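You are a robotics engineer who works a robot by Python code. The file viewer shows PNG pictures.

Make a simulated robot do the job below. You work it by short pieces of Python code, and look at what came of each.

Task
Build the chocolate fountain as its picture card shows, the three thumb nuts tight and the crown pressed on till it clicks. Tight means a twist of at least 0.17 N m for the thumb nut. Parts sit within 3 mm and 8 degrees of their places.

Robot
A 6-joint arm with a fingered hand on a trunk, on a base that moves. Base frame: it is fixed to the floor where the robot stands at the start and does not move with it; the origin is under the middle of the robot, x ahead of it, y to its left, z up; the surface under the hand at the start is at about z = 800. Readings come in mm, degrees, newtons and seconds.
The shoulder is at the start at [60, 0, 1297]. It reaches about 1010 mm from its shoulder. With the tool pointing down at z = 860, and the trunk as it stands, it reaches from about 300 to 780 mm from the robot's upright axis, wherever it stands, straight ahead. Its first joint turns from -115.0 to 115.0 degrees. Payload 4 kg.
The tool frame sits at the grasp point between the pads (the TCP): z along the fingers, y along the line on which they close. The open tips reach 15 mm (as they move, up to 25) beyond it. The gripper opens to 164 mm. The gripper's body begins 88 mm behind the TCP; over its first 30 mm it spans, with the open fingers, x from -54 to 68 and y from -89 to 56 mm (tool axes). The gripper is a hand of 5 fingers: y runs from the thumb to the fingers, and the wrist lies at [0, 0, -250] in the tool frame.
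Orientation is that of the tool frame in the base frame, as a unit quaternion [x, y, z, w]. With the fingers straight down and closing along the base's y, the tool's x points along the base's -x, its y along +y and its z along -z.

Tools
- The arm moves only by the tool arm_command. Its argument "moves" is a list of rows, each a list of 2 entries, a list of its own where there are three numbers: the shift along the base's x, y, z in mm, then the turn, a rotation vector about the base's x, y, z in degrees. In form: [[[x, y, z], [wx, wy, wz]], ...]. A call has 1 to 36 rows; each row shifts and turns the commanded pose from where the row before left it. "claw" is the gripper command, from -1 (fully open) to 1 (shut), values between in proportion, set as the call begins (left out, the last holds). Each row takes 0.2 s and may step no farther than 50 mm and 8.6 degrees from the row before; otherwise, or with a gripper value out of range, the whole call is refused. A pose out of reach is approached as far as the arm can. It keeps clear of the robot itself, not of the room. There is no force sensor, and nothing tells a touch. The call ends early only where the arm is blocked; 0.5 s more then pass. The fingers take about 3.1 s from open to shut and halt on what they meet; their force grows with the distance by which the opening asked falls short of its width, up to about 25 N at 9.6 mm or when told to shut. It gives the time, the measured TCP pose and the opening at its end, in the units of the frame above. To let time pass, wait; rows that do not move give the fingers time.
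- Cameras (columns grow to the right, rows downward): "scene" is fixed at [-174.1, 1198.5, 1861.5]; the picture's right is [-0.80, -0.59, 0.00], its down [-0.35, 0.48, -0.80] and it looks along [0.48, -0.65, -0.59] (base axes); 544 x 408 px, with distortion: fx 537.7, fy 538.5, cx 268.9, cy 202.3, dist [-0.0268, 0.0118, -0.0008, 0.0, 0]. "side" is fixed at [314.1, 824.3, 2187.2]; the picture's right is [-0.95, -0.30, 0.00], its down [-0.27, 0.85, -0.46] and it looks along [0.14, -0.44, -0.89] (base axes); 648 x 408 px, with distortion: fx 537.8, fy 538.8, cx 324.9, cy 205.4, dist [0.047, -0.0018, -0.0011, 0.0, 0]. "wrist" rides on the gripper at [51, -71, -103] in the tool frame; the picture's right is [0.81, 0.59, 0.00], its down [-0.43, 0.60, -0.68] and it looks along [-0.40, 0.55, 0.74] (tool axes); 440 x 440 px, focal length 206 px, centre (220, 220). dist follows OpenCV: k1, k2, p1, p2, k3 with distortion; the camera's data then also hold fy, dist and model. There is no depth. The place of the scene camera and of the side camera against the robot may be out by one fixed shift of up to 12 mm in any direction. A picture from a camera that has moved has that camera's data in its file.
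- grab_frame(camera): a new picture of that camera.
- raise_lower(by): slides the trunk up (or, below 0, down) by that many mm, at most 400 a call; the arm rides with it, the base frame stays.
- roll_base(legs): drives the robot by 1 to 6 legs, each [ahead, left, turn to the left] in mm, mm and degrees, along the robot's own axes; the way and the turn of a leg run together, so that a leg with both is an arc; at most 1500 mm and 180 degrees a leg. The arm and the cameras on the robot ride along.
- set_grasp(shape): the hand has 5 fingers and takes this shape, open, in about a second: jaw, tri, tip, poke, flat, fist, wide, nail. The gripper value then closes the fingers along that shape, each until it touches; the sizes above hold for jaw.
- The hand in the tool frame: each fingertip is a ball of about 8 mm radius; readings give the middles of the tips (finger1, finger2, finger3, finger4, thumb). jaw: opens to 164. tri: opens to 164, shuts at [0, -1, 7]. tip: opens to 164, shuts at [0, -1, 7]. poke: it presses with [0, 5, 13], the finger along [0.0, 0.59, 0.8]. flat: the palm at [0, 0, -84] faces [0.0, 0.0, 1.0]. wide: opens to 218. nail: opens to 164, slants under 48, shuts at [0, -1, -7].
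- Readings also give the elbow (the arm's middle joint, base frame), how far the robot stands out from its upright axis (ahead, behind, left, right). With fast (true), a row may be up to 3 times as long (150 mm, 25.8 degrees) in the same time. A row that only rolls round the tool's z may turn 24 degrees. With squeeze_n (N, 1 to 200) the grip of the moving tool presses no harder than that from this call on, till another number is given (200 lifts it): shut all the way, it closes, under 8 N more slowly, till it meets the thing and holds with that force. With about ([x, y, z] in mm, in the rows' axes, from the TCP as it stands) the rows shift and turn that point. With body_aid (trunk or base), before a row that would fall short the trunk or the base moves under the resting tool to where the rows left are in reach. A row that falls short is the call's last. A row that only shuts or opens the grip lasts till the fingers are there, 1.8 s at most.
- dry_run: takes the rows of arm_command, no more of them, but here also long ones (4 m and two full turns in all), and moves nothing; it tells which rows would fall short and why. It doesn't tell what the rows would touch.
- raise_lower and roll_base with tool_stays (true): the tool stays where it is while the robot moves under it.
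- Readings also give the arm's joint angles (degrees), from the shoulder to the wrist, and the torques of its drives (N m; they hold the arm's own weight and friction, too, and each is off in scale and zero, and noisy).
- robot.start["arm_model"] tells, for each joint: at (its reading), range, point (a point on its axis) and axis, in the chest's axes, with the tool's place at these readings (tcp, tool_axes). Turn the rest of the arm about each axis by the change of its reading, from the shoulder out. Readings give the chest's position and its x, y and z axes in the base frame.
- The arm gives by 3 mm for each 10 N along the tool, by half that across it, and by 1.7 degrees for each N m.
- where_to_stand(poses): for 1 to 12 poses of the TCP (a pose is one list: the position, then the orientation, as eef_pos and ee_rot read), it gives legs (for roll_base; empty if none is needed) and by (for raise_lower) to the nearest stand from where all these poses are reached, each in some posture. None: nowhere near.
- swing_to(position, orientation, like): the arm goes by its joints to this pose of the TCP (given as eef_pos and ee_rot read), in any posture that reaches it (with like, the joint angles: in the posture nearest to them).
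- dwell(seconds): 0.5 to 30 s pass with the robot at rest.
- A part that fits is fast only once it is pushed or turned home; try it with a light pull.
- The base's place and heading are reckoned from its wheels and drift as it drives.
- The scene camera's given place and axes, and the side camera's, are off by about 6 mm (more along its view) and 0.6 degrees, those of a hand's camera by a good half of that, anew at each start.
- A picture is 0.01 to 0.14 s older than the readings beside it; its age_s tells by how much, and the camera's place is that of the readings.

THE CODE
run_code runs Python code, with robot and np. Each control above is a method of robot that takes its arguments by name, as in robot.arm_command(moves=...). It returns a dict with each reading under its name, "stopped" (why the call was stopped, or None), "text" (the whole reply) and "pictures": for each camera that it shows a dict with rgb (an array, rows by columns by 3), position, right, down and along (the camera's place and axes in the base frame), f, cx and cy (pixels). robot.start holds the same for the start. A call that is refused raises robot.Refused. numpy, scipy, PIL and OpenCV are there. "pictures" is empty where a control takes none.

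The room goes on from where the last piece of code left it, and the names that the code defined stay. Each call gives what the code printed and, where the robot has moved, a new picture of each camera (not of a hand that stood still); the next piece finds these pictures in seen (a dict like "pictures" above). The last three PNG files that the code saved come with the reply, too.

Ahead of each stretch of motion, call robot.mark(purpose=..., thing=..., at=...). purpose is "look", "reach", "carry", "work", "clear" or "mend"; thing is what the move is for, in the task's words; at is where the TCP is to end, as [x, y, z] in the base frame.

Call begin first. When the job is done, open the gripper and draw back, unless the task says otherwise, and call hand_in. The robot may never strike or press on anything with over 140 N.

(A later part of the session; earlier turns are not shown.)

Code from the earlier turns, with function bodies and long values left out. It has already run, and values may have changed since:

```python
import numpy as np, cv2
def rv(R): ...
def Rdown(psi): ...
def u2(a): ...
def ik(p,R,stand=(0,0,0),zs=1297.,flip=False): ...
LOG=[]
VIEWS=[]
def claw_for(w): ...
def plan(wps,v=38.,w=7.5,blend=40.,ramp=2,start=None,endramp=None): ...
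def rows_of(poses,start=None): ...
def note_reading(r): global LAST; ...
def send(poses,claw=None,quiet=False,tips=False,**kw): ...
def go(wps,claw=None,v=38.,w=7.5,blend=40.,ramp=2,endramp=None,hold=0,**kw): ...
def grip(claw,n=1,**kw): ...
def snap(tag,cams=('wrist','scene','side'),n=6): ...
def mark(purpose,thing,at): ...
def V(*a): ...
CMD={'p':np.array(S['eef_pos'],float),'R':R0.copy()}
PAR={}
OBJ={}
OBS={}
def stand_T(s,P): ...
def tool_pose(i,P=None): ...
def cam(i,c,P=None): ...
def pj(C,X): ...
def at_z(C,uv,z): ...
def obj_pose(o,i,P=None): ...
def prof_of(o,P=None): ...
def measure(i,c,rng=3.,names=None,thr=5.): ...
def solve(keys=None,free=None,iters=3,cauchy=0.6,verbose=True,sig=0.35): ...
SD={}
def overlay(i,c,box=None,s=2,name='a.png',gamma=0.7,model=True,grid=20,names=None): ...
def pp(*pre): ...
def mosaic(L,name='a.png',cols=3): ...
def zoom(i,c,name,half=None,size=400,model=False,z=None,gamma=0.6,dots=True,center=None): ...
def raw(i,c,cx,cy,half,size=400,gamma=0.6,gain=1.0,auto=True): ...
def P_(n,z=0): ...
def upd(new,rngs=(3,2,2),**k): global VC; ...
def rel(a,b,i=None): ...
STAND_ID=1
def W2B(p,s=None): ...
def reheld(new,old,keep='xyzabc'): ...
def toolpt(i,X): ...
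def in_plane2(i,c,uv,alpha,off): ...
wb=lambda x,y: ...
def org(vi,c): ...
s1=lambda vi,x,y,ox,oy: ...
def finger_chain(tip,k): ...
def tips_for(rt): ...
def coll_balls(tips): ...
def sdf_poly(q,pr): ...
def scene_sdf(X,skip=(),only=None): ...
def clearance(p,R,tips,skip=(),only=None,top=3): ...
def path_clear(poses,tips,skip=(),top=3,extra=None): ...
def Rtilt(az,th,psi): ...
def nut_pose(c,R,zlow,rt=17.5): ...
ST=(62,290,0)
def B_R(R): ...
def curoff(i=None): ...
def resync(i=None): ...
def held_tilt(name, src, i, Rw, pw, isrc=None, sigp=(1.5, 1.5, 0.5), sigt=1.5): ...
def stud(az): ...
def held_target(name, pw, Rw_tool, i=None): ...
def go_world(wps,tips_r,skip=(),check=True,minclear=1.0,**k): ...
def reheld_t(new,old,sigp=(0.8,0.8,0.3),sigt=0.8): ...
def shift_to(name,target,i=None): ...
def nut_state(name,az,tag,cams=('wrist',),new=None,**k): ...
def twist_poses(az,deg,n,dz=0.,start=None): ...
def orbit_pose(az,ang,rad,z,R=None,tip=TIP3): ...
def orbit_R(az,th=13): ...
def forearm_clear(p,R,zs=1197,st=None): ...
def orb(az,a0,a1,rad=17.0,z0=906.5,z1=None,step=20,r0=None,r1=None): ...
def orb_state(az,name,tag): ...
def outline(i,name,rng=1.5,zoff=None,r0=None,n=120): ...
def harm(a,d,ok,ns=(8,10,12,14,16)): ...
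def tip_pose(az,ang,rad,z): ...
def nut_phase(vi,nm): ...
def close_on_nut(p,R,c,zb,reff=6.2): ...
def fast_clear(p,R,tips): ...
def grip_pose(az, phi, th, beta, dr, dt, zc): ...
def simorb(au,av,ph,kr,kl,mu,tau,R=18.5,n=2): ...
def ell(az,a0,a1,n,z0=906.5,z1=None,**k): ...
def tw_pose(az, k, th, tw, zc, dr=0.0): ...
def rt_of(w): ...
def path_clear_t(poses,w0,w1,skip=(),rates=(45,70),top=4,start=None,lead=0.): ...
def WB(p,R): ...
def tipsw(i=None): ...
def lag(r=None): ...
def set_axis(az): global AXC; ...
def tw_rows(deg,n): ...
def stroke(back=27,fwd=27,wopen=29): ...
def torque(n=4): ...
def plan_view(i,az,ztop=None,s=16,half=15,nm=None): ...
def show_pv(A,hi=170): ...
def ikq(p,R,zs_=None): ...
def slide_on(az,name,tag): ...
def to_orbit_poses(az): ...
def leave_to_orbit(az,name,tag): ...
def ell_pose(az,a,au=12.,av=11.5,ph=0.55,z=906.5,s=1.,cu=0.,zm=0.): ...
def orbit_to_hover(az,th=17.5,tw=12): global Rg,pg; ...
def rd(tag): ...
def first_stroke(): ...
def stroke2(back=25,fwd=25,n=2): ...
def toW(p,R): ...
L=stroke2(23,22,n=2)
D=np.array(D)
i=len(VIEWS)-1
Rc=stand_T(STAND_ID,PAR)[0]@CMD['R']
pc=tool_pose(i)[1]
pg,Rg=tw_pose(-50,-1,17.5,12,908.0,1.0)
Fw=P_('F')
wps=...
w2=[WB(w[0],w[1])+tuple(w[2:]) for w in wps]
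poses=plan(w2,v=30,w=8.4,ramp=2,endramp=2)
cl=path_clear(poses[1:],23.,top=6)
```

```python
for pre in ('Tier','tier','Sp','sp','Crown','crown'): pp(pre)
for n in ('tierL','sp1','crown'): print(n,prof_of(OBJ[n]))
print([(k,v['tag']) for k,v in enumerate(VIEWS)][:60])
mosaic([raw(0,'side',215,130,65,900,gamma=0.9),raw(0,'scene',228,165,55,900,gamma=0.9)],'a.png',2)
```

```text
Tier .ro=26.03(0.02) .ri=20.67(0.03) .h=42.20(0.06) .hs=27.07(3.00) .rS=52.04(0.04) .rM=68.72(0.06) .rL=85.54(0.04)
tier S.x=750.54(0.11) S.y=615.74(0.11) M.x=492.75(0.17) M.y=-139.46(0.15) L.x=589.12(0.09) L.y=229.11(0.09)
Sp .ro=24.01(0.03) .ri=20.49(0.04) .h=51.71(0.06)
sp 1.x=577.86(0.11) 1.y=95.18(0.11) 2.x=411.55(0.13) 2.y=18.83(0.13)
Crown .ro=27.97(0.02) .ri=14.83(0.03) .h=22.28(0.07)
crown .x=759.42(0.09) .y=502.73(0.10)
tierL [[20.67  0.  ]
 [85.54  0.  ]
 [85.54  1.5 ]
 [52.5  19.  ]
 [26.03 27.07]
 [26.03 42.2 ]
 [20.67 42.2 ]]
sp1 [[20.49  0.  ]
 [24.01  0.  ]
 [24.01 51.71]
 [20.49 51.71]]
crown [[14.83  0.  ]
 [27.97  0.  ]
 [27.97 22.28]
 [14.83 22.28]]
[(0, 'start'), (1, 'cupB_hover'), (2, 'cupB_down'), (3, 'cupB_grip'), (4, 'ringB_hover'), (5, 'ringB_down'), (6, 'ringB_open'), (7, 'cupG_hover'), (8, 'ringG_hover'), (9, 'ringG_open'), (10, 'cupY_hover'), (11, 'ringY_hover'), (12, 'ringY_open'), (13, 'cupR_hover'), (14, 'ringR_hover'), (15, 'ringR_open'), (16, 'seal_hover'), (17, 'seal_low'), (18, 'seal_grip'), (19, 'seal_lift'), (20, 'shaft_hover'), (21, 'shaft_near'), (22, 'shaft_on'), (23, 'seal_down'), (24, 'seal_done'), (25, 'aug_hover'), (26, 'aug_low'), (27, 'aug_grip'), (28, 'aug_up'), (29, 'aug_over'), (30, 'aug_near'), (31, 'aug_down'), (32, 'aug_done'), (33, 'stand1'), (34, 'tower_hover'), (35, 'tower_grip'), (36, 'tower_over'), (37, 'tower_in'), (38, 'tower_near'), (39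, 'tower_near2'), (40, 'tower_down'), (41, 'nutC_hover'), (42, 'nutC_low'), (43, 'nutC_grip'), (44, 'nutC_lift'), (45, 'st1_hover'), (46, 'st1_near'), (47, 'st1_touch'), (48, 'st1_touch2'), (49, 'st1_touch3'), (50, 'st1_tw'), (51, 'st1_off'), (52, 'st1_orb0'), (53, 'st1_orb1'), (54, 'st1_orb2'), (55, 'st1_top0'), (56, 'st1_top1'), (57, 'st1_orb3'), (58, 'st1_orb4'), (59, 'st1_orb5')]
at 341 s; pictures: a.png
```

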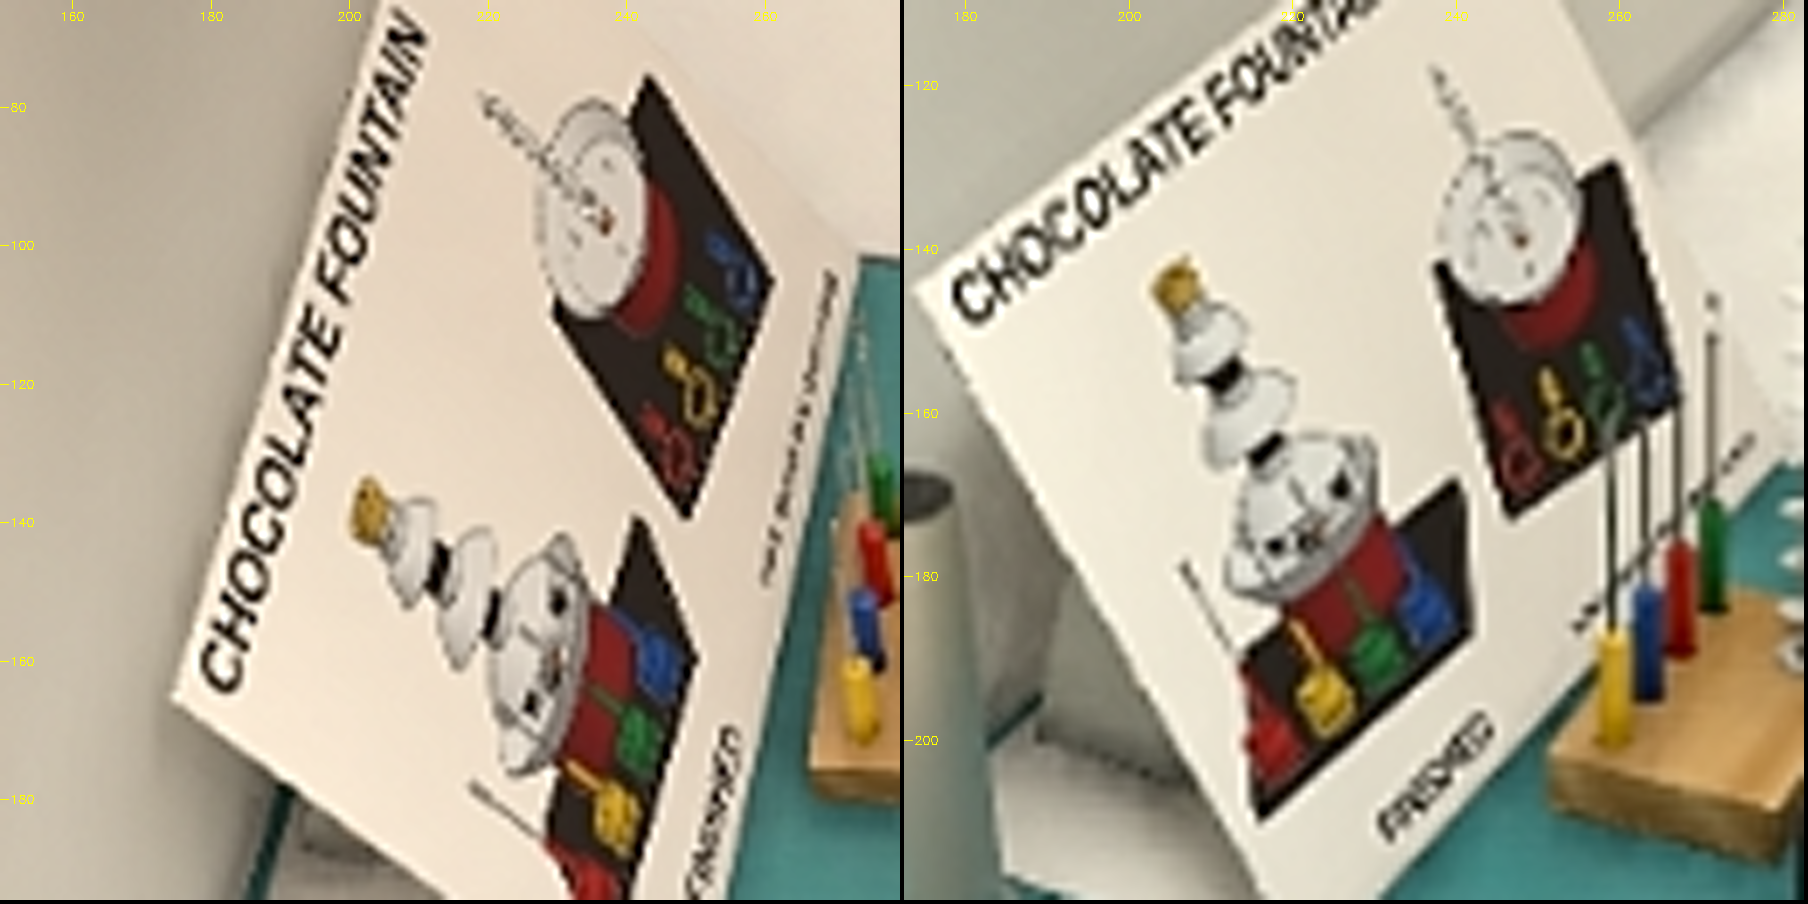

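```python
def ikm(p,R,zs_):
    q=ik(W2B(p),B_R(R),ST,zs_)
    return None if q is None or q[0] is None else (np.round(q[0][[1,3,5]]).tolist(),round(q[1]))
pts={'tierL':P_('tierL',841),'sp1':P_('sp1',845),'tierM':P_('tierM',841),'sp2':P_('sp2',845),'tierS':P_('tierS',841),'crown':P_('crown',815),'F1200':P_('F',1200),'F1215':P_('F',1215),'F1060':P_('F',1060),'fork':V(715,30,870),'hB':V(432,374,880),'hR':V(389,617,880)}
for n,p in pts.items():
    print(n,[ikm(p,Rdown(-90+np.degrees(np.arctan2(p[1]-290,p[0]-62))),z) for z in (1197,1240,1270,1300,1340)])
print([(v['tag'],v['r']['chest position'][2]) for v in VIEWS[33:42]])
```

```text
tierL [([41.0, 113.0, 26.0], 34), ([47.0, 111.0, 22.0], 36), ([51.0, 109.0, 19.0], 38), ([56.0, 107.0, 17.0], 40), ([62.0, 103.0, 15.0], 44)]
sp1 [([42.0, 109.0, 29.0], 38), ([48.0, 107.0, 25.0], 40), ([53.0, 105.0, 23.0], 42), ([57.0, 103.0, 21.0], 44), ([63.0, 99.0, 18.0], 48)]
tierM [([50.0, 94.0, 36.0], 45), ([55.0, 91.0, 33.0], 48), ([59.0, 89.0, 31.0], 50), ([63.0, 87.0, 30.0], 51), ([69.0, 83.0, 28.0], 53)]
sp2 [([34.0, 127.0, 18.0], 20), ([41.0, 125.0, 14.0], 22), ([46.0, 123.0, 11.0], 24), ([51.0, 120.0, 8.0], 27), ([58.0, 117.0, 5.0], 30)]
tierS [([71.0, 52.0, 58.0], 23), ([76.0, 48.0, 56.0], 25), ([80.0, 45.0, 55.0], 26), ([85.0, 40.0, 55.0], 26), ([93.0, 31.0, 56.0], 25)]
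crown [([67.0, 64.0, 49.0], 32), ([72.0, 60.0, 47.0], 34), ([76.0, 57.0, 46.0], 35), ([81.0, 53.0, 46.0], 35), ([87.0, 47.0, 46.0], 35)]
F1200 [([11.0, 97.0, 72.0], 9), ([12.0, 101.0, 66.0], 15), ([14.0, 104.0, 62.0], 19), ([16.0, 106.0, 58.0], 23), ([19.0, 108.0, 53.0], 28)]
F1215 [([10.0, 96.0, 74.0], 7), ([12.0, 100.0, 68.0], 13), ([13.0, 103.0, 64.0], 17), ([15.0, 105.0, 60.0], 21), ([18.0, 107.0, 55.0], 26)]
F1060 [([19.0, 108.0, 54.0], 27), ([23.0, 109.0, 48.0], 33), ([26.0, 110.0, 45.0], 36), ([29.0, 110.0, 41.0], 37), ([34.0, 110.0, 36.0], 37)]
fork [([57.0, 74.0, 49.0], 32), ([62.0, 72.0, 46.0], 35), ([65.0, 70.0, 44.0], 37), ([69.0, 68.0, 43.0], 38), ([74.0, 64.0, 41.0], 40)]
hB [([23.0, 141.0, 16.0], 6), ([31.0, 139.0, 10.0], 8), ([37.0, 137.0, 6.0], 10), ([43.0, 135.0, 2.0], 12), ([50.0, 132.0, 2.0], -16)]
hR [([31.0, 124.0, 25.0], 23), ([38.0, 122.0, 20.0], 25), ([42.0, 120.0, 17.0], 27), ([47.0, 119.0, 14.0], 28), ([53.0, 115.0, 11.0], 32)]
[('stand1', 1397.2), ('tower_hover', 1397.0), ('tower_grip', 1397.0), ('tower_over', 1398.0), ('tower_in', 1398.0), ('tower_near', 1398.0), ('tower_near2', 1398.0), ('tower_down', 1398.0), ('nutC_hover', 1198.2)]
at 341 s; pictures: none, as the robot has not moved
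```

```python
i=len(VIEWS)-1; Rc=stand_T(STAND_ID,PAR)[0]@CMD['R']; pc=tool_pose(i)[1]
PSI=-200; RL=Rdown(PSI); pL=P_('tierL',841.3)
first=[(CMD['p'],CMD['R'])]+plan([WB(pc-30*Rc[:,2],Rc)],v=18,ramp=1,endramp=0)
wps=[(Fw+115*u2(45)+V(0,0,985),Rtilt(50,11,-205),30),(V(700,490,990),Rtilt(0,5,-202),70),(pL+V(8,35,85),RL,40),(pL+V(0,0,42),RL,10),(pL+V(0,0,20),RL)]
w2=[WB(w[0],w[1])+tuple(w[2:]) for w in wps]
second=plan(w2,v=40,ramp=2,endramp=4,start=first[-1])
cl=path_clear_t(second,31,66,top=6,start=first[-1]); print(len(second),cl,min(forearm_clear(*toW(p,R)) for p,R in second))
print(clearance(pL,RL,41.,top=4),clearance(P_('sp1',846),RL,38.,top=4),clearance(P_('tierM',841),RL,41.,top=4),clearance(P_('sp2',846),RL,38.,top=4),clearance(P_('tierS',841),RL,41.,top=4),clearance(P_('crown',818),RL,41.,top=4))
assert cl[0][0]>5 and 'every row is in reach' in robot.dry_run(moves=rows_of(first+second))['text']
mark('clear','thumb nut',first[-1][0]); send(first,claw_for(31),quiet=True)
pv=rd('st3_done')
mark('reach','large tier',second[-1][0]); r=send(second,claw_for(66),tips=True)
snap('tierL_hover'); i=len(VIEWS)-1
upd([(i,'wrist')],rngs=(3,1.5))
Rt,pt=tool_pose(i); pL=P_('tierL',841.3); print('tierL',pL,'err',pt-pL-V(0,0,20),rv(Rt@RL.T),'off',curoff())
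overlay(i,'wrist',(0,0,440,440),2.2,'a.png',0.7,False)
```

```text
16 [(11.6, 'tierL', 'f1dist', 15, 66), (14.3, 'basin', 'f5dist', 0, 45), (18.8, 'tower2', 'f2mid', 0, 45), (28.1, 'nut3_112', 'f4dist', 0, 40), (35.2, 'aug2', 'f3prox', 3, 66), (42.9, 'foot1', 'f4dist', 0, 40)] 66.4
[(4.8, 'tierL', 'f1dist'), (28.5, 'table', 'f1dist'), (50.1, 'sp1', 'f2mid'), (81.8, 'board', 'f5mid')] [(5.0, 'sp1', 'f1dist'), (9.5, 'block', 'f1dist'), (32.4, 'tierL', 'f5dist'), (33.2, 'table', 'f1dist')] [(5.8, 'tierM', 'f1dist'), (28.2, 'table', 'f1dist'), (135.7, 'block', 'f1mid'), (239.3, 'card', 'f1prox')] [(5.0, 'sp2', 'f1dist'), (33.2, 'table', 'f1dist'), (70.8, 'tierM', 'f2mid'), (101.6, 'sp1', 'f1mid')] [(6.0, 'tierS', 'f4dist'), (6.6, 'wall', 'cam'), (26.0, 'basin', 'f3prox'), (28.2, 'table', 'f1dist')] [(4.0, 'crown', 'f1dist'), (5.2, 'table', 'f1dist'), (11.6, 'board', 'f3mid'), (17.7, 'wall', 'cam')]
st3_done t 343.4 w 31.3 tq [-0.17, 0.41, -0.03] lag (array([ 0.8,  0.1, -1.2,  1.5,  1. ]), np.float64(0.4)) d [0.3 1.8 2.6]
st3_done nut z 894.08 +- 0.25 tip r 11.2 ang -177.0 z 944.2 off [ 2.28 -1.    3.24] tip3 [-12.8, 18.4, 6.8]
t=347.1 pos=[589.7, 226.3, 865.0] d=[1.0, -2.7, 3.7] dR=[-0.05, 0.36, -0.01] yaw=159.9 w=66.7 q=[7.4, 37.8, 0.0, 114.0, -0.2, 28.4, 102.6] tq=[0.78, -20.87, 0.34, -5.83, -0.1, -0.04, 0.05] zs=1197.6 
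   tips [[39.4, -13.4, 6.6], [24.1, 32.6, 6.0], [-24.3, 33.2, 7.7], [-39.3, -13.0, 6.2], [0.0, -41.6, 6.3]]
n 61739 median|r| 0.143 max step v114.z 1.29
n 61740 median|r| 0.143 max step v114.z 0.07
tierL [589.16 229.08 841.3 ] err [ 1.5  -2.82  2.01] [-0.06  0.25  0.06] off [ 1.46 -2.89  2.01]
at 347 s; pictures: scene, wrist, side, a.png
```

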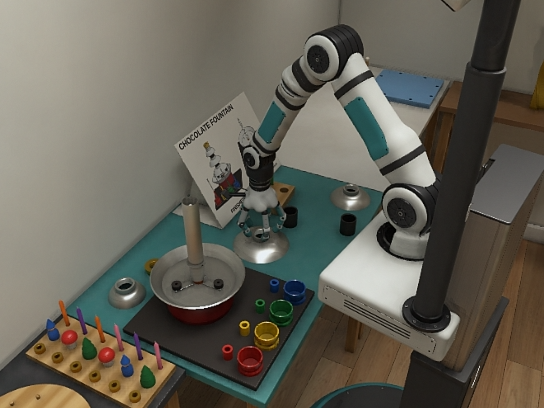

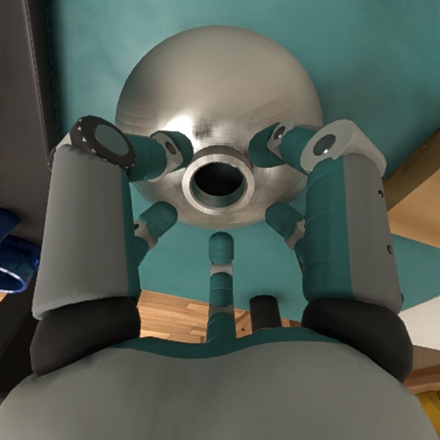

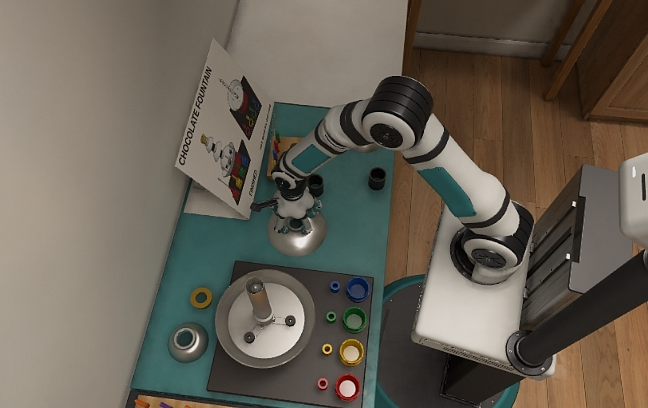

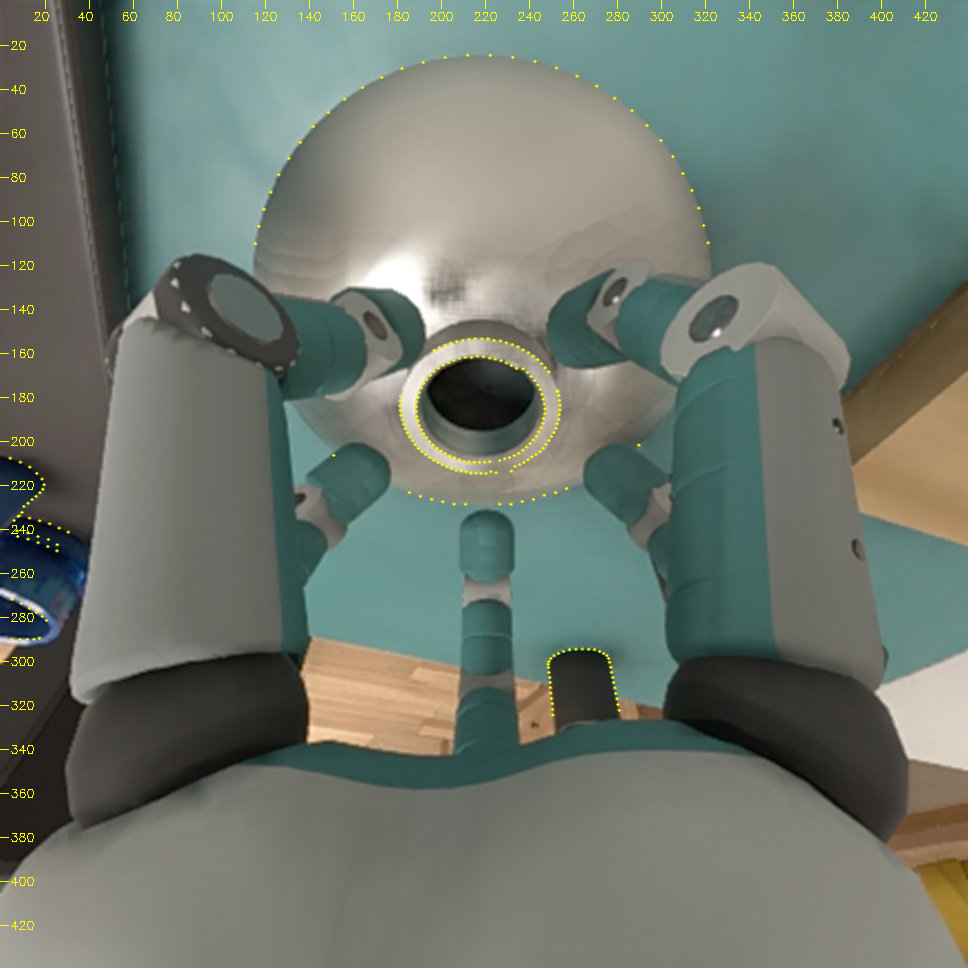

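```python
C=cam(i,'wrist'); c0=P_('tierL'); zt=obj_pose(OBJ['tierL'],i)[1][2]
G=np.asarray(VIEWS[i]['wrist'].get('f32',VIEWS[i]['wrist']['rgb']),np.float32)
def cylmap(G,C,c0,r,z0,z1,a0,a1,s=12):
    a=np.radians(np.linspace(a0,a1,int(abs(a1-a0)*np.pi/180*r*s))); z=np.arange(z1,z0,-1/s); A,Z=np.meshgrid(a,z)
    u=pj(C,np.c_[c0[0]+r*np.cos(A.ravel()),c0[1]+r*np.sin(A.ravel()),Z.ravel()]).reshape(*A.shape,2).astype(np.float32)
    M=cv2.remap(G,u[...,0],u[...,1],cv2.INTER_LANCZOS4); M=(np.clip(M/255,0,1)**0.7*255).astype(np.uint8).copy()
    for zz in range(int(np.ceil(z0/5)*5),int(z1)+1,5):
        y=int((z1-zz)*s); cv2.line(M,(0,y),(14,y),(255,255,0),1); cv2.putText(M,str(zz),(16,y+4),0,0.4,(255,255,0),1)
    return M
print(zt)
mosaic([cylmap(G,C,c0,26.03,812,846,34-70,34+70),cylmap(G,C,c0,20.67,805,846,214-70,214+70),raw(i,'wrist',218,180,45,600,gamma=0.8)],'a.png',2)
```

```text
797.8632844439646
at 347 s; pictures: a.png
```

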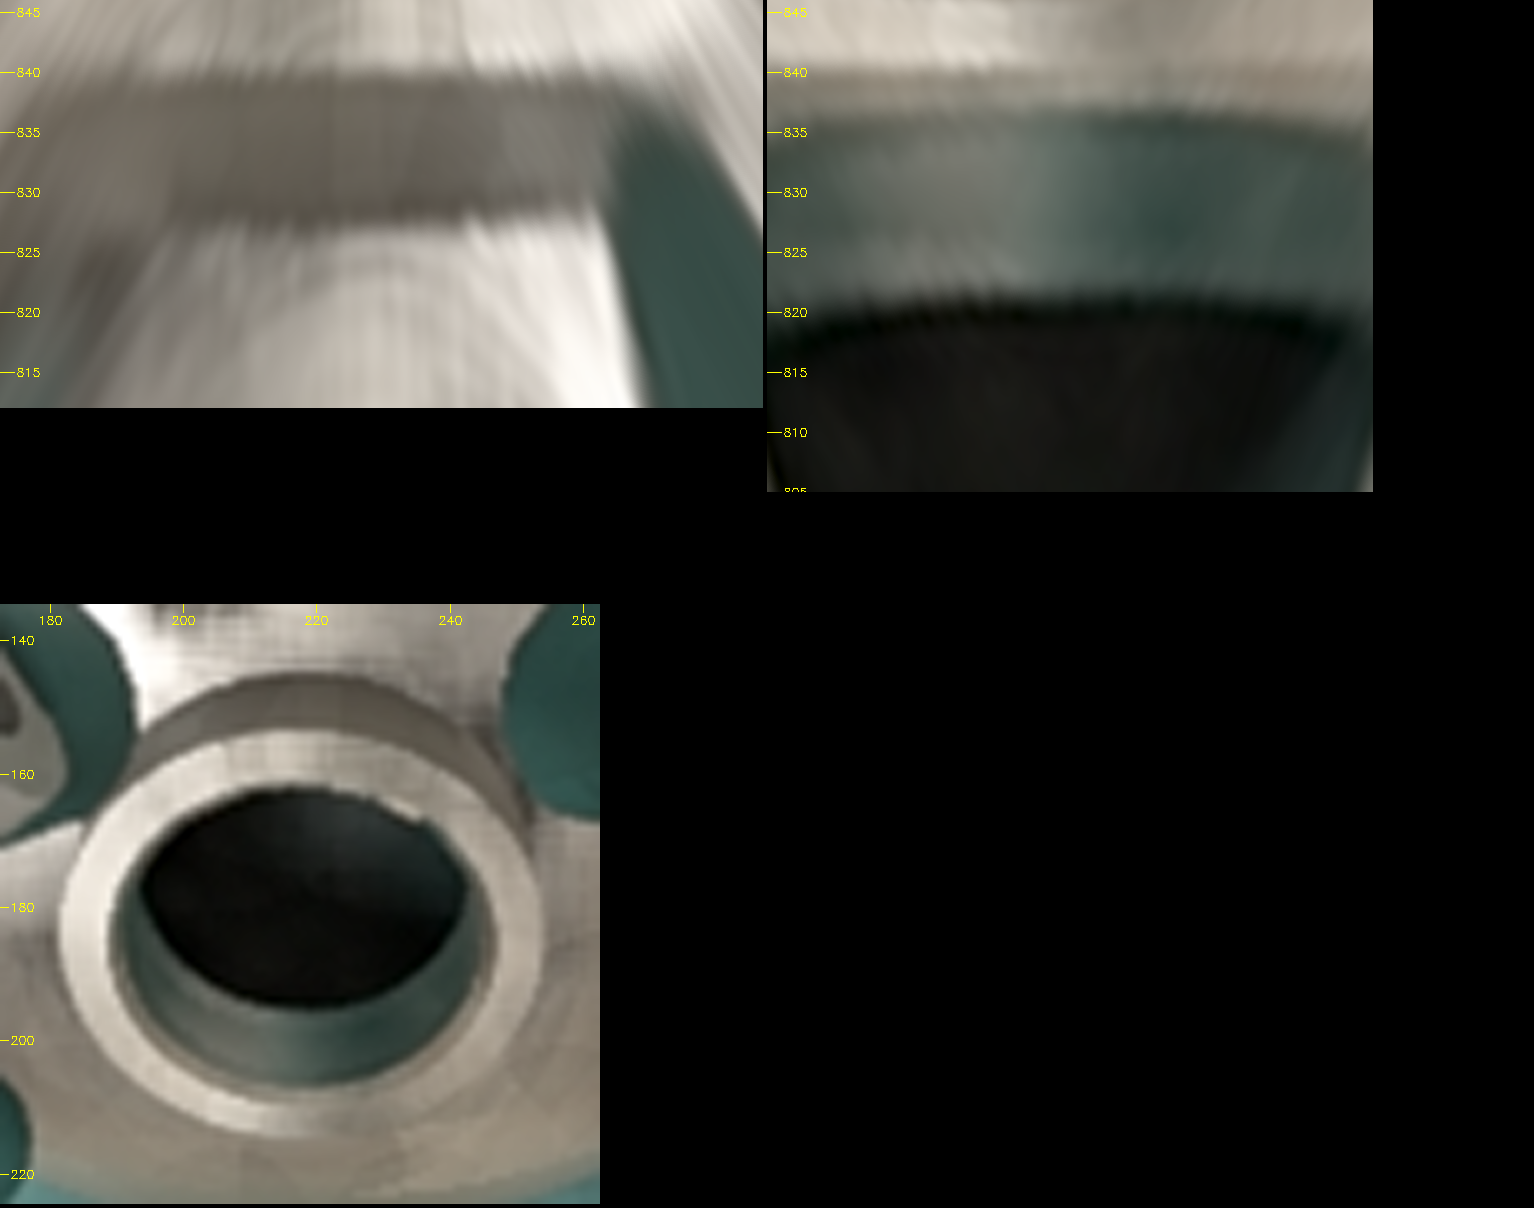

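```python
from scipy.optimize import least_squares
def edge_pts(G,C,c0,r,z,angs,rng=3.):
    out=[]; Y=G.mean(2)
    for a in angs:
        X=c0+r*u2(a)+V(0,0,z); u=pj(C,X)[0]; t=pj(C,c0+r*u2(a+1)+V(0,0,z))[0]-u; n=np.array([t[1],-t[0]]); n/=np.linalg.norm(n)
        s=np.arange(-rng,rng+.01,.1); q=(u+s[:,None]*n).astype(np.float32); pf=cv2.remap(G,q[None,:,0],q[None,:,1],cv2.INTER_LANCZOS4)[0]
        g=np.linalg.norm(pf[8:]-pf[:-8],axis=1); w=np.maximum(g-0.6*g.max(),0); out.append(u+n*(w*s[4:-4]).sum()/w.sum())
    return np.array(out)
def fit_rz(C,c0,U,r,z):
    f=lambda x:np.array([np.hypot(*(at_z(C,u,x[1])-c0)[:2])-x[0] for u in U])
    s=least_squares(f,[r,z],loss='soft_l1',f_scale=0.2); return s.x.round(2),np.abs(s.fun).mean().round(2)
U=edge_pts(G,C,c0,19.6,822,np.arange(214-75,214+76,5),2.5); print('bottom',fit_rz(C,c0,U,19.6,822))
U=edge_pts(G,C,c0,19.6,837.3,np.arange(214-85,214+86,5),1.3); print('chamfer',fit_rz(C,c0,U,19.6,837))
```

```text
bottom (array([ 19.44, 823.41]), np.float64(0.09))
chamfer (array([ 19.51, 838.32]), np.float64(0.05))
at 347 s; pictures: none, as the robot has not moved
```

```python
pL=P_('tierL',842.6)
off=curoff()*V(0.7,0.7,1.0)
pt_=W2B(pL)-off-V(0,0,0.3)
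mark('reach','large tier',pt_)
r=go([(pt_,B_R(RL))],v=9,ramp=1,tips=True)
snap('tierL_low',cams=('wrist',)); i=len(VIEWS)-1; upd([(i,'wrist')],rngs=(2,))
Rt,pt=tool_pose(i); e=pt-pL; print('err',e)
def held_fit(name,cams=('wrist',),rngs=(2.5,1.5),i=None):
    i=len(VIEWS)-1 if i is None else i
    for rng in rngs:
        for c in cams: measure(i,c,rng if c=='wrist' else rng*.6)
        solve([kk for kk in OBS if kk[0]==i or kk[2]==name],free=lambda n:n.split('.')[0] in(name,f'v{i}'),verbose=False)
    R_,p_=obj_pose(OBJ[name],i); print(name,'at',p_.round(2),'-F',(p_-P_('F'))[:2].round(2),'tilt',np.degrees(R_[:2,2]).round(2),'tcp',tool_pose(i)[1].round(2),'off',curoff(i).round(2),'in hand',np.round([PAR[f'{name}.{a}'] for a in 'xyzab'],2),'sd',np.round([SD.get(f'{name}.{a}',-1) for a in 'xyzab'],2))
    return R_,p_
if np.hypot(e[0],e[1])<2.0 and e[2]<1.5:
    r=grip(1.0,1,squeeze_n=15)
    snap('tierL_grip',cams=('wrist',)); i=len(VIEWS)-1
    Rw,pw=obj_pose(OBJ['tierL'],i-1); held_tilt('tierL_g','tierL',i,Rw,pw,sigt=1.0)
    held_fit('tierL_g')
overlay(i,'wrist',(0,0,440,440),2.2,'a.png',0.7,False)
```

```text
t=348.4 pos=[589.1, 229.3, 844.6] d=[1.5, -1.6, 4.3] dR=[-0.05, 0.36, -0.01] yaw=159.9 w=66.7 q=[7.2, 40.4, 0.0, 113.6, -0.2, 26.2, 102.9] tq=[1.64, -20.74, 0.89, -5.57, 0.04, -0.17, -0.05] zs=1197.6 
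   tips [[39.4, -13.4, 6.6], [24.1, 32.6, 6.0], [-24.3, 33.2, 7.7], [-39.3, -13.0, 6.2], [0.0, -41.6, 6.3]]
n 61995 median|r| 0.143 max step v115.z 0.48
err [-0.06 -0.64  1.32]
t=349.9 pos=[589.3, 229.1, 844.1] d=[1.7, -1.8, 3.8] dR=[-0.05, 0.36, -0.01] yaw=159.9 w=48.3 q=[7.2, 40.4, 0.0, 113.6, -0.2, 26.1, 102.9] tq=[0.66, -20.85, 0.65, -5.58, 0.07, -0.03, -0.04] zs=1197.5 
   tips [[29.3, -9.4, 6.0], [17.7, 24.9, 5.8], [-19.5, 25.0, 5.4], [-29.4, -9.5, 5.5], [-0.1, -31.2, 6.1]]
tierL_g at [589.17 229.02 798.16] -F [  25.88 -293.74] tilt [-0.27 -0.15] tcp [589.51 227.98 843.54] off [ 1.37 -3.12  3.25] in hand [ -0.4    0.94 -45.38   0.03  -0.2 ] sd [0.1  0.1  0.16 0.18 0.17]
at 350 s; pictures: scene, wrist, side, a.png
```

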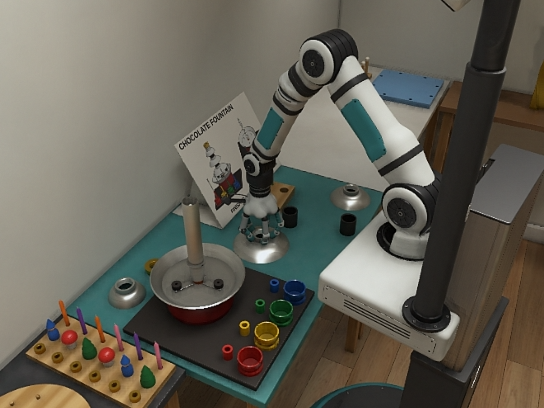

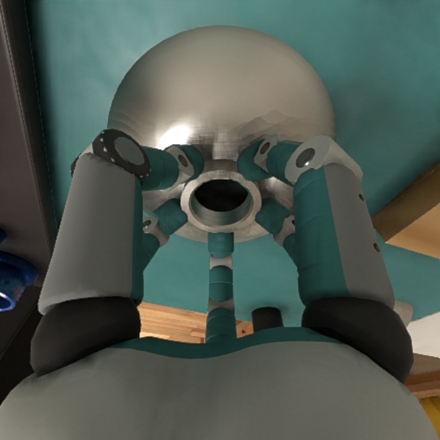

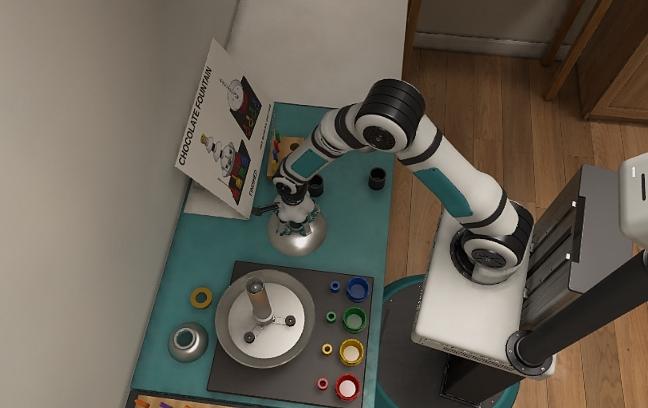

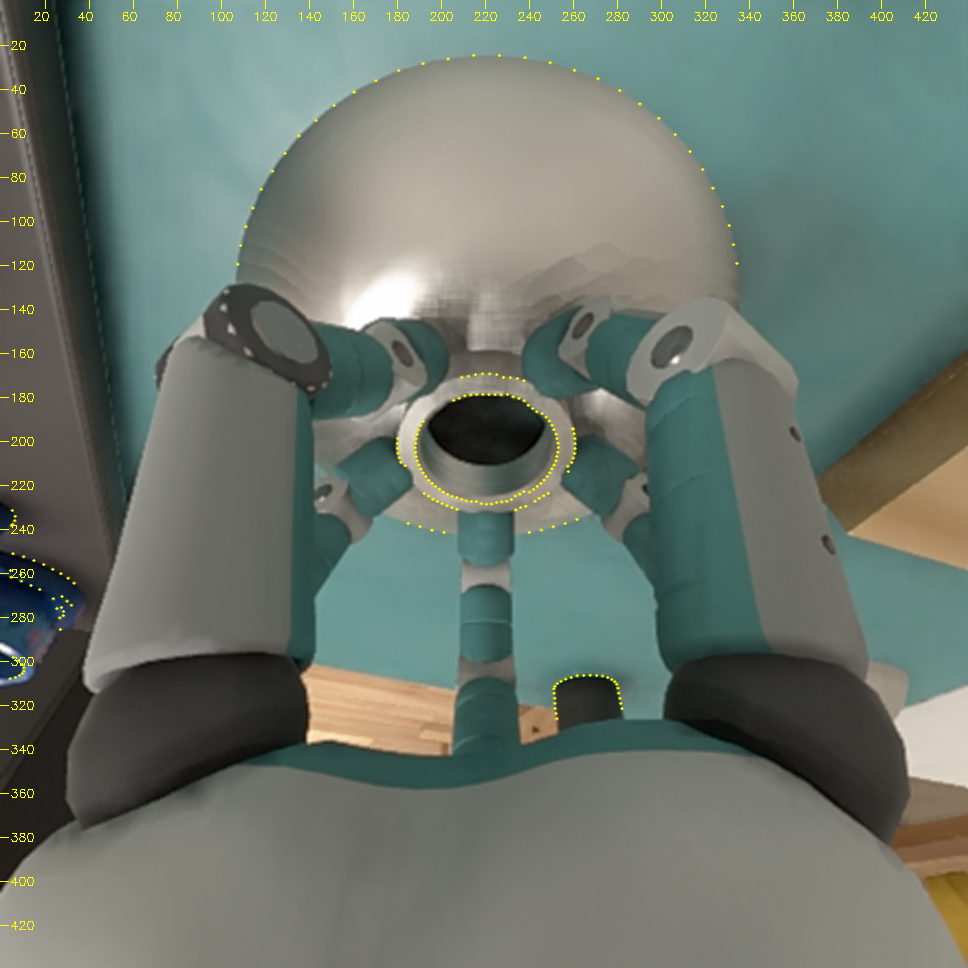

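```python
mark('carry','large tier',CMD['p']+V(0,0,20))
r=go([(CMD['p']+V(0,0,20),CMD['R'])],v=8,ramp=1,endramp=0,tips=True)
snap('tierL_lift',cams=('wrist',)); i=len(VIEWS)-1
reheld_t('tierL_h','tierL_g',sigp=(1,1,1),sigt=1.5); held_fit('tierL_h')
mosaic([raw(i-1,'wrist',220,200,60,600,gamma=0.8),raw(i,'wrist',220,200,60,600,gamma=0.8)],'a.png',2)
```

```text
t=351.0 pos=[589.0, 229.9, 862.1] d=[1.4, -1.0, 1.8] dR=[-0.05, 0.36, -0.01] yaw=159.9 w=48.6 q=[7.3, 37.7, 0.0, 114.3, -0.2, 28.1, 102.8] tq=[0.75, -20.68, 0.74, -6.34, -0.07, 0.04, 0.0] zs=1197.6 
   tips [[28.1, -8.4, 6.0], [17.7, 24.9, 5.8], [-17.6, 25.1, 5.8], [-29.4, -9.5, 5.5], [-0.1, -31.2, 6.1]]
tierL_h at [588.79 228.85 817.45] -F [  25.5  -293.91] tilt [0.09 0.2 ] tcp [589.3  228.02 862.48] off [ 1.16 -3.08  2.19] in hand [ -0.58   0.74 -45.03  -0.3    0.17] sd [0.09 0.1  0.16 0.18 0.16]
at 351 s; pictures: scene, wrist, side, a.png
```

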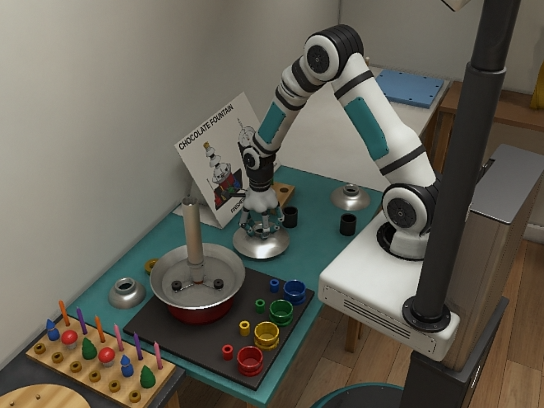

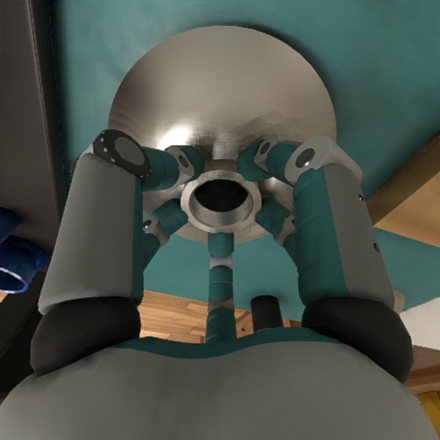

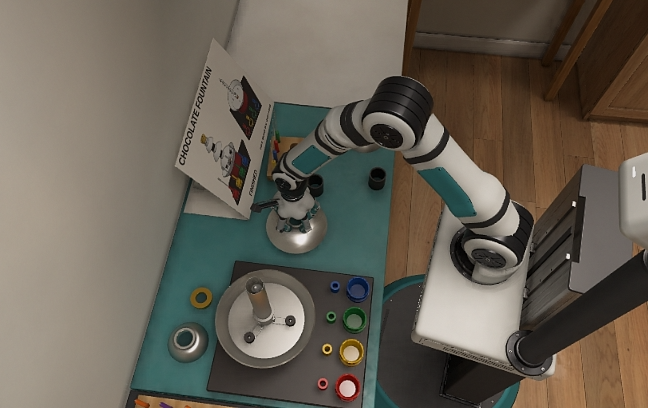

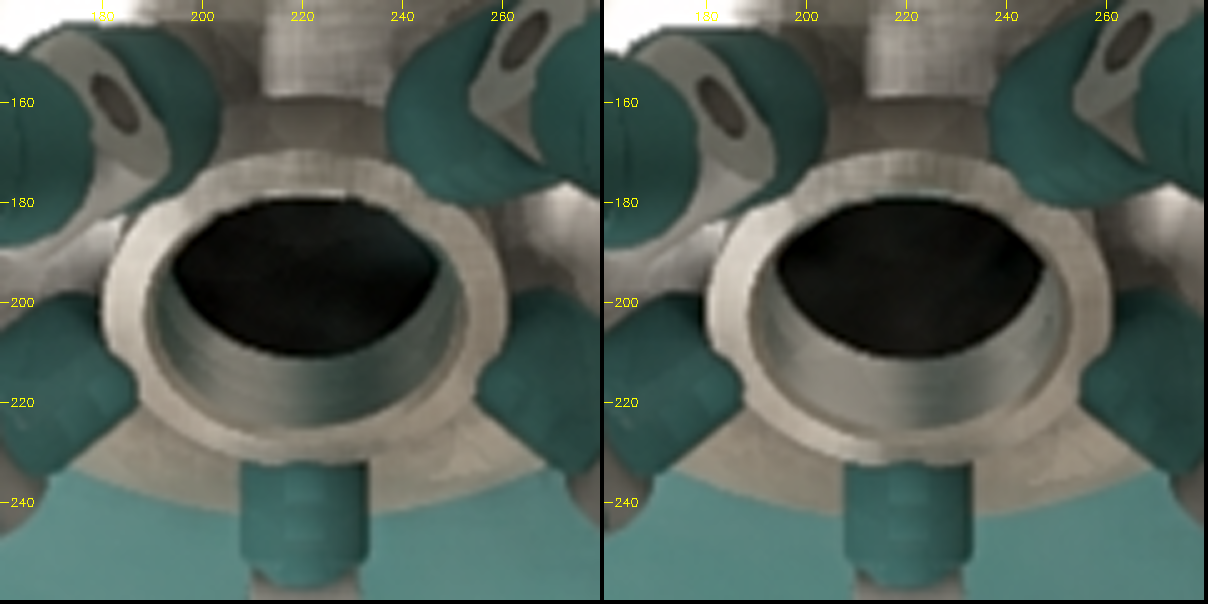

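```python
def held_clear(name,poses,skip=()):
    i=len(VIEWS)-1; o=OBJ[name]; R_,p_=obj_pose(o,i); Rt,pt=tool_pose(i); pr=prof_of(o)
    if name.startswith('tier'):
        ro=pr[:,0].max(); pr=np.array([[ro,0],[0.5*(ro+26),16],[26,28],[26,24],[20,24]])
    pts=np.array([r*u2(a)+V(0,0,z) for r,z in pr for a in range(0,360,8)]); Lt=(pts@R_.T+p_-pt)@Rt; out=[]
    p0,R0_=CMD['p'],CMD['R']
    for k,(p,R) in enumerate(poses):
        best=(999,'')
        for s in (0.33,0.66,1):
            pw,Rw=toW(p0+(p-p0)*s,R); X=Lt@Rw.T+pw
            for n,d in scene_sdf(X,skip).items(): best=min(best,(round(float(d.min()),1),n))
        out.append(best); p0=p
    return out
Fw=P_('F'); ptop=held_target('tierL_h',Fw+V(0,0,1122),RL)
wps=[(V(586,262,1020),RL,60),(V(577,375,1212),RL,50),(ptop+V(0,-4,42),RL,14),(ptop+V(0,0,14),RL,4),(ptop,RL)]
w2=[WB(w[0],w[1])+tuple(w[2:]) for w in wps]
poses=plan(w2,v=32,ramp=2,endramp=6)
hc=held_clear('tierL_h',poses); print(len(poses),hc,path_clear(poses,32.,top=3))
assert min(hc[:-3])[0]>10 and 'every row is in reach' in robot.dry_run(moves=rows_of(poses))['text']
mark('carry','large tier',poses[-1][0]); r=send(poses,tips=True)
snap('tierL_over'); i=len(VIEWS)-1
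reheld_t('tierL_h2','tierL_h',sigp=(.5,.5,.5),sigt=.8); held_fit('tierL_h2',('wrist','scene','side'),(4,2.5,1.5))
overlay(i,'wrist',(0,0,440,440),2,'a.png',0.7,False)
mosaic([zoom(i,'scene','tierL_h2',55,size=700),zoom(i,'side','tierL_h2',60,size=700)],'b.png',2)
```

```text
22 [(20.9, 'table'), (31.0, 'sp1'), (36.1, 'sp1'), (55.3, 'sp1'), (65.3, 'basin'), (67.0, 'basin'), (78.3, 'basin'), (96.5, 'basin'), (118.5, 'basin'), (143.2, 'basin'), (81.2, 'tower2'), (65.3, 'tower2'), (46.3, 'tower2'), (28.4, 'tower2'), (23.9, 'tower2'), (24.1, 'tower2'), (29.6, 'tower2'), (40.9, 'tower2'), (31.3, 'tower2'), (18.2, 'tower2'), (9.6, 'tower2'), (5.4, 'tower2')] [(14.7, 'tower2', 'f5dist', 21), (32.4, 'aug2', 'f5dist', 21), (57.6, 'table', 'f1dist', 0)]
t=355.6 pos=[564.7, 522.4, 1170.7] d=[1.0, 0.7, 3.7] dR=[-0.05, 0.36, -0.01] yaw=159.9 w=48.4 q=[-27.6, 11.6, 0.0, 100.3, 0.1, 68.4, 137.5] tq=[1.06, -17.49, 0.46, -10.51, 0.03, -0.09, -0.06] zs=1197.9 
   tips [[28.1, -8.4, 6.0], [17.7, 24.9, 5.8], [-17.6, 25.1, 5.8], [-29.4, -9.5, 5.5], [-0.1, -31.2, 6.1]]
tierL_h2 at [ 563.63  520.58 1125.23] -F [ 0.34 -2.18] tilt [0.17 0.11] tcp [ 564.06  519.85 1170.36] off [ 0.53 -2.02  3.32] in hand [ -0.5    0.9  -45.13   0.11   0.26] sd [0.08 0.09 0.14 0.15 0.14]
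at 356 s; pictures: scene, wrist, side, a.png, b.png
```

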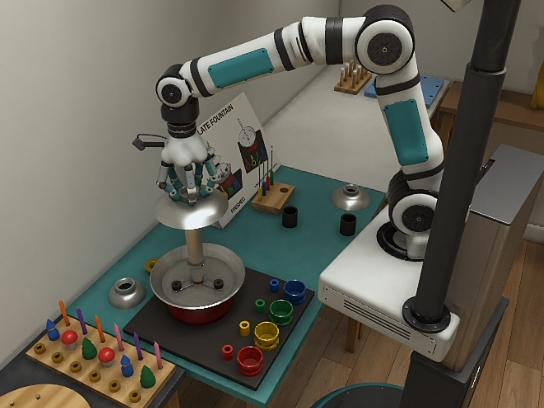

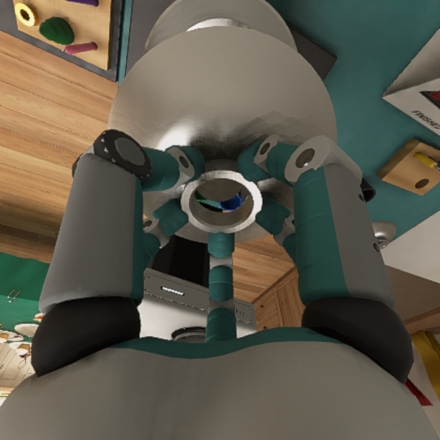

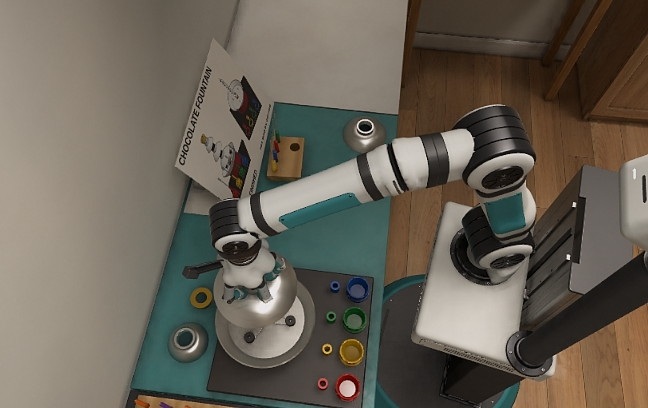

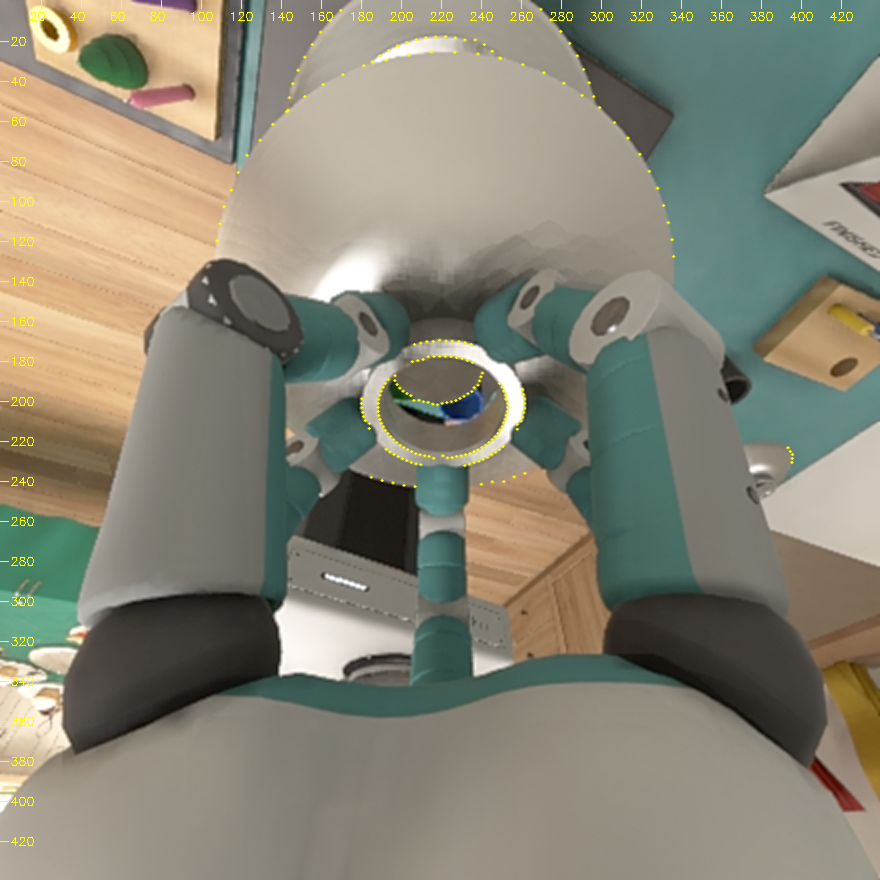

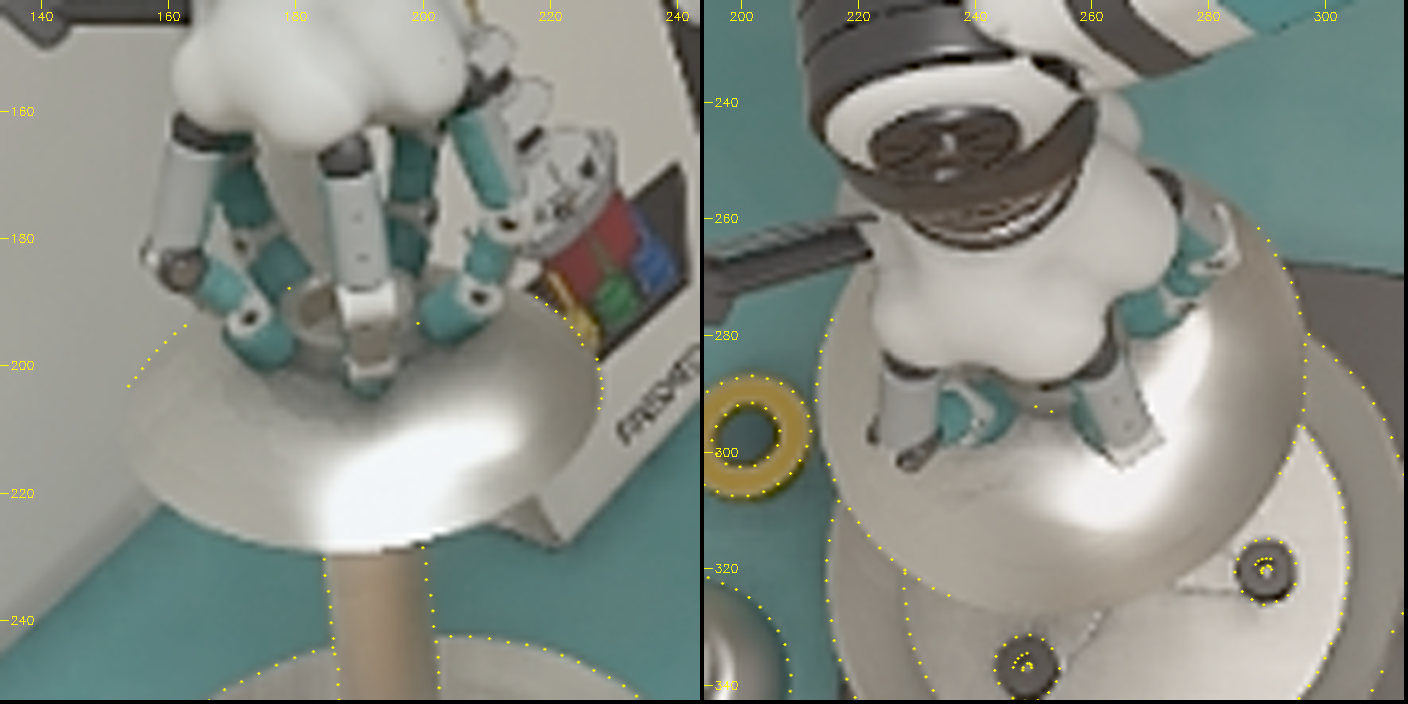

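```python
pt_=shift_to('tierL_h2',Fw+V(0,0,1117.0))
mark('carry','large tier',pt_)
r=go([(pt_,CMD['R'])],v=4.5,ramp=0,tips=True)
snap('tierL_near',cams=('wrist',)); i=len(VIEWS)-1
reheld_t('tierL_h3','tierL_h2',sigp=(.3,.3,.3),sigt=.4); held_fit('tierL_h3')
overlay(i,'wrist',(160,140,280,260),6,'a.png',0.7,True)
```

```text
t=356.5 pos=[565.0, 523.2, 1162.2] d=[1.6, -0.7, 3.4] dR=[-0.05, 0.36, -0.01] yaw=159.9 w=48.4 q=[-27.8, 12.0, 0.0, 100.8, 0.1, 67.4, 137.7] tq=[0.73, -17.52, 0.87, -9.78, 0.01, -0.17, -0.01] zs=1197.9 
   tips [[28.1, -8.4, 6.0], [17.7, 24.9, 5.8], [-17.6, 25.1, 5.8], [-29.4, -9.5, 5.5], [0.4, -30.0, 6.2]]
tierL_h3 at [ 563.8   522.73 1117.95] -F [ 0.5  -0.02] tilt [0.25 0.21] tcp [ 564.28  522.11 1162.95] off [ 1.09 -1.94  4.14] in hand [ -0.29   0.76 -45.    -0.03   0.01] sd [0.08 0.1  0.13 0.17 0.14]
at 356 s; pictures: scene, wrist, side, a.png
```

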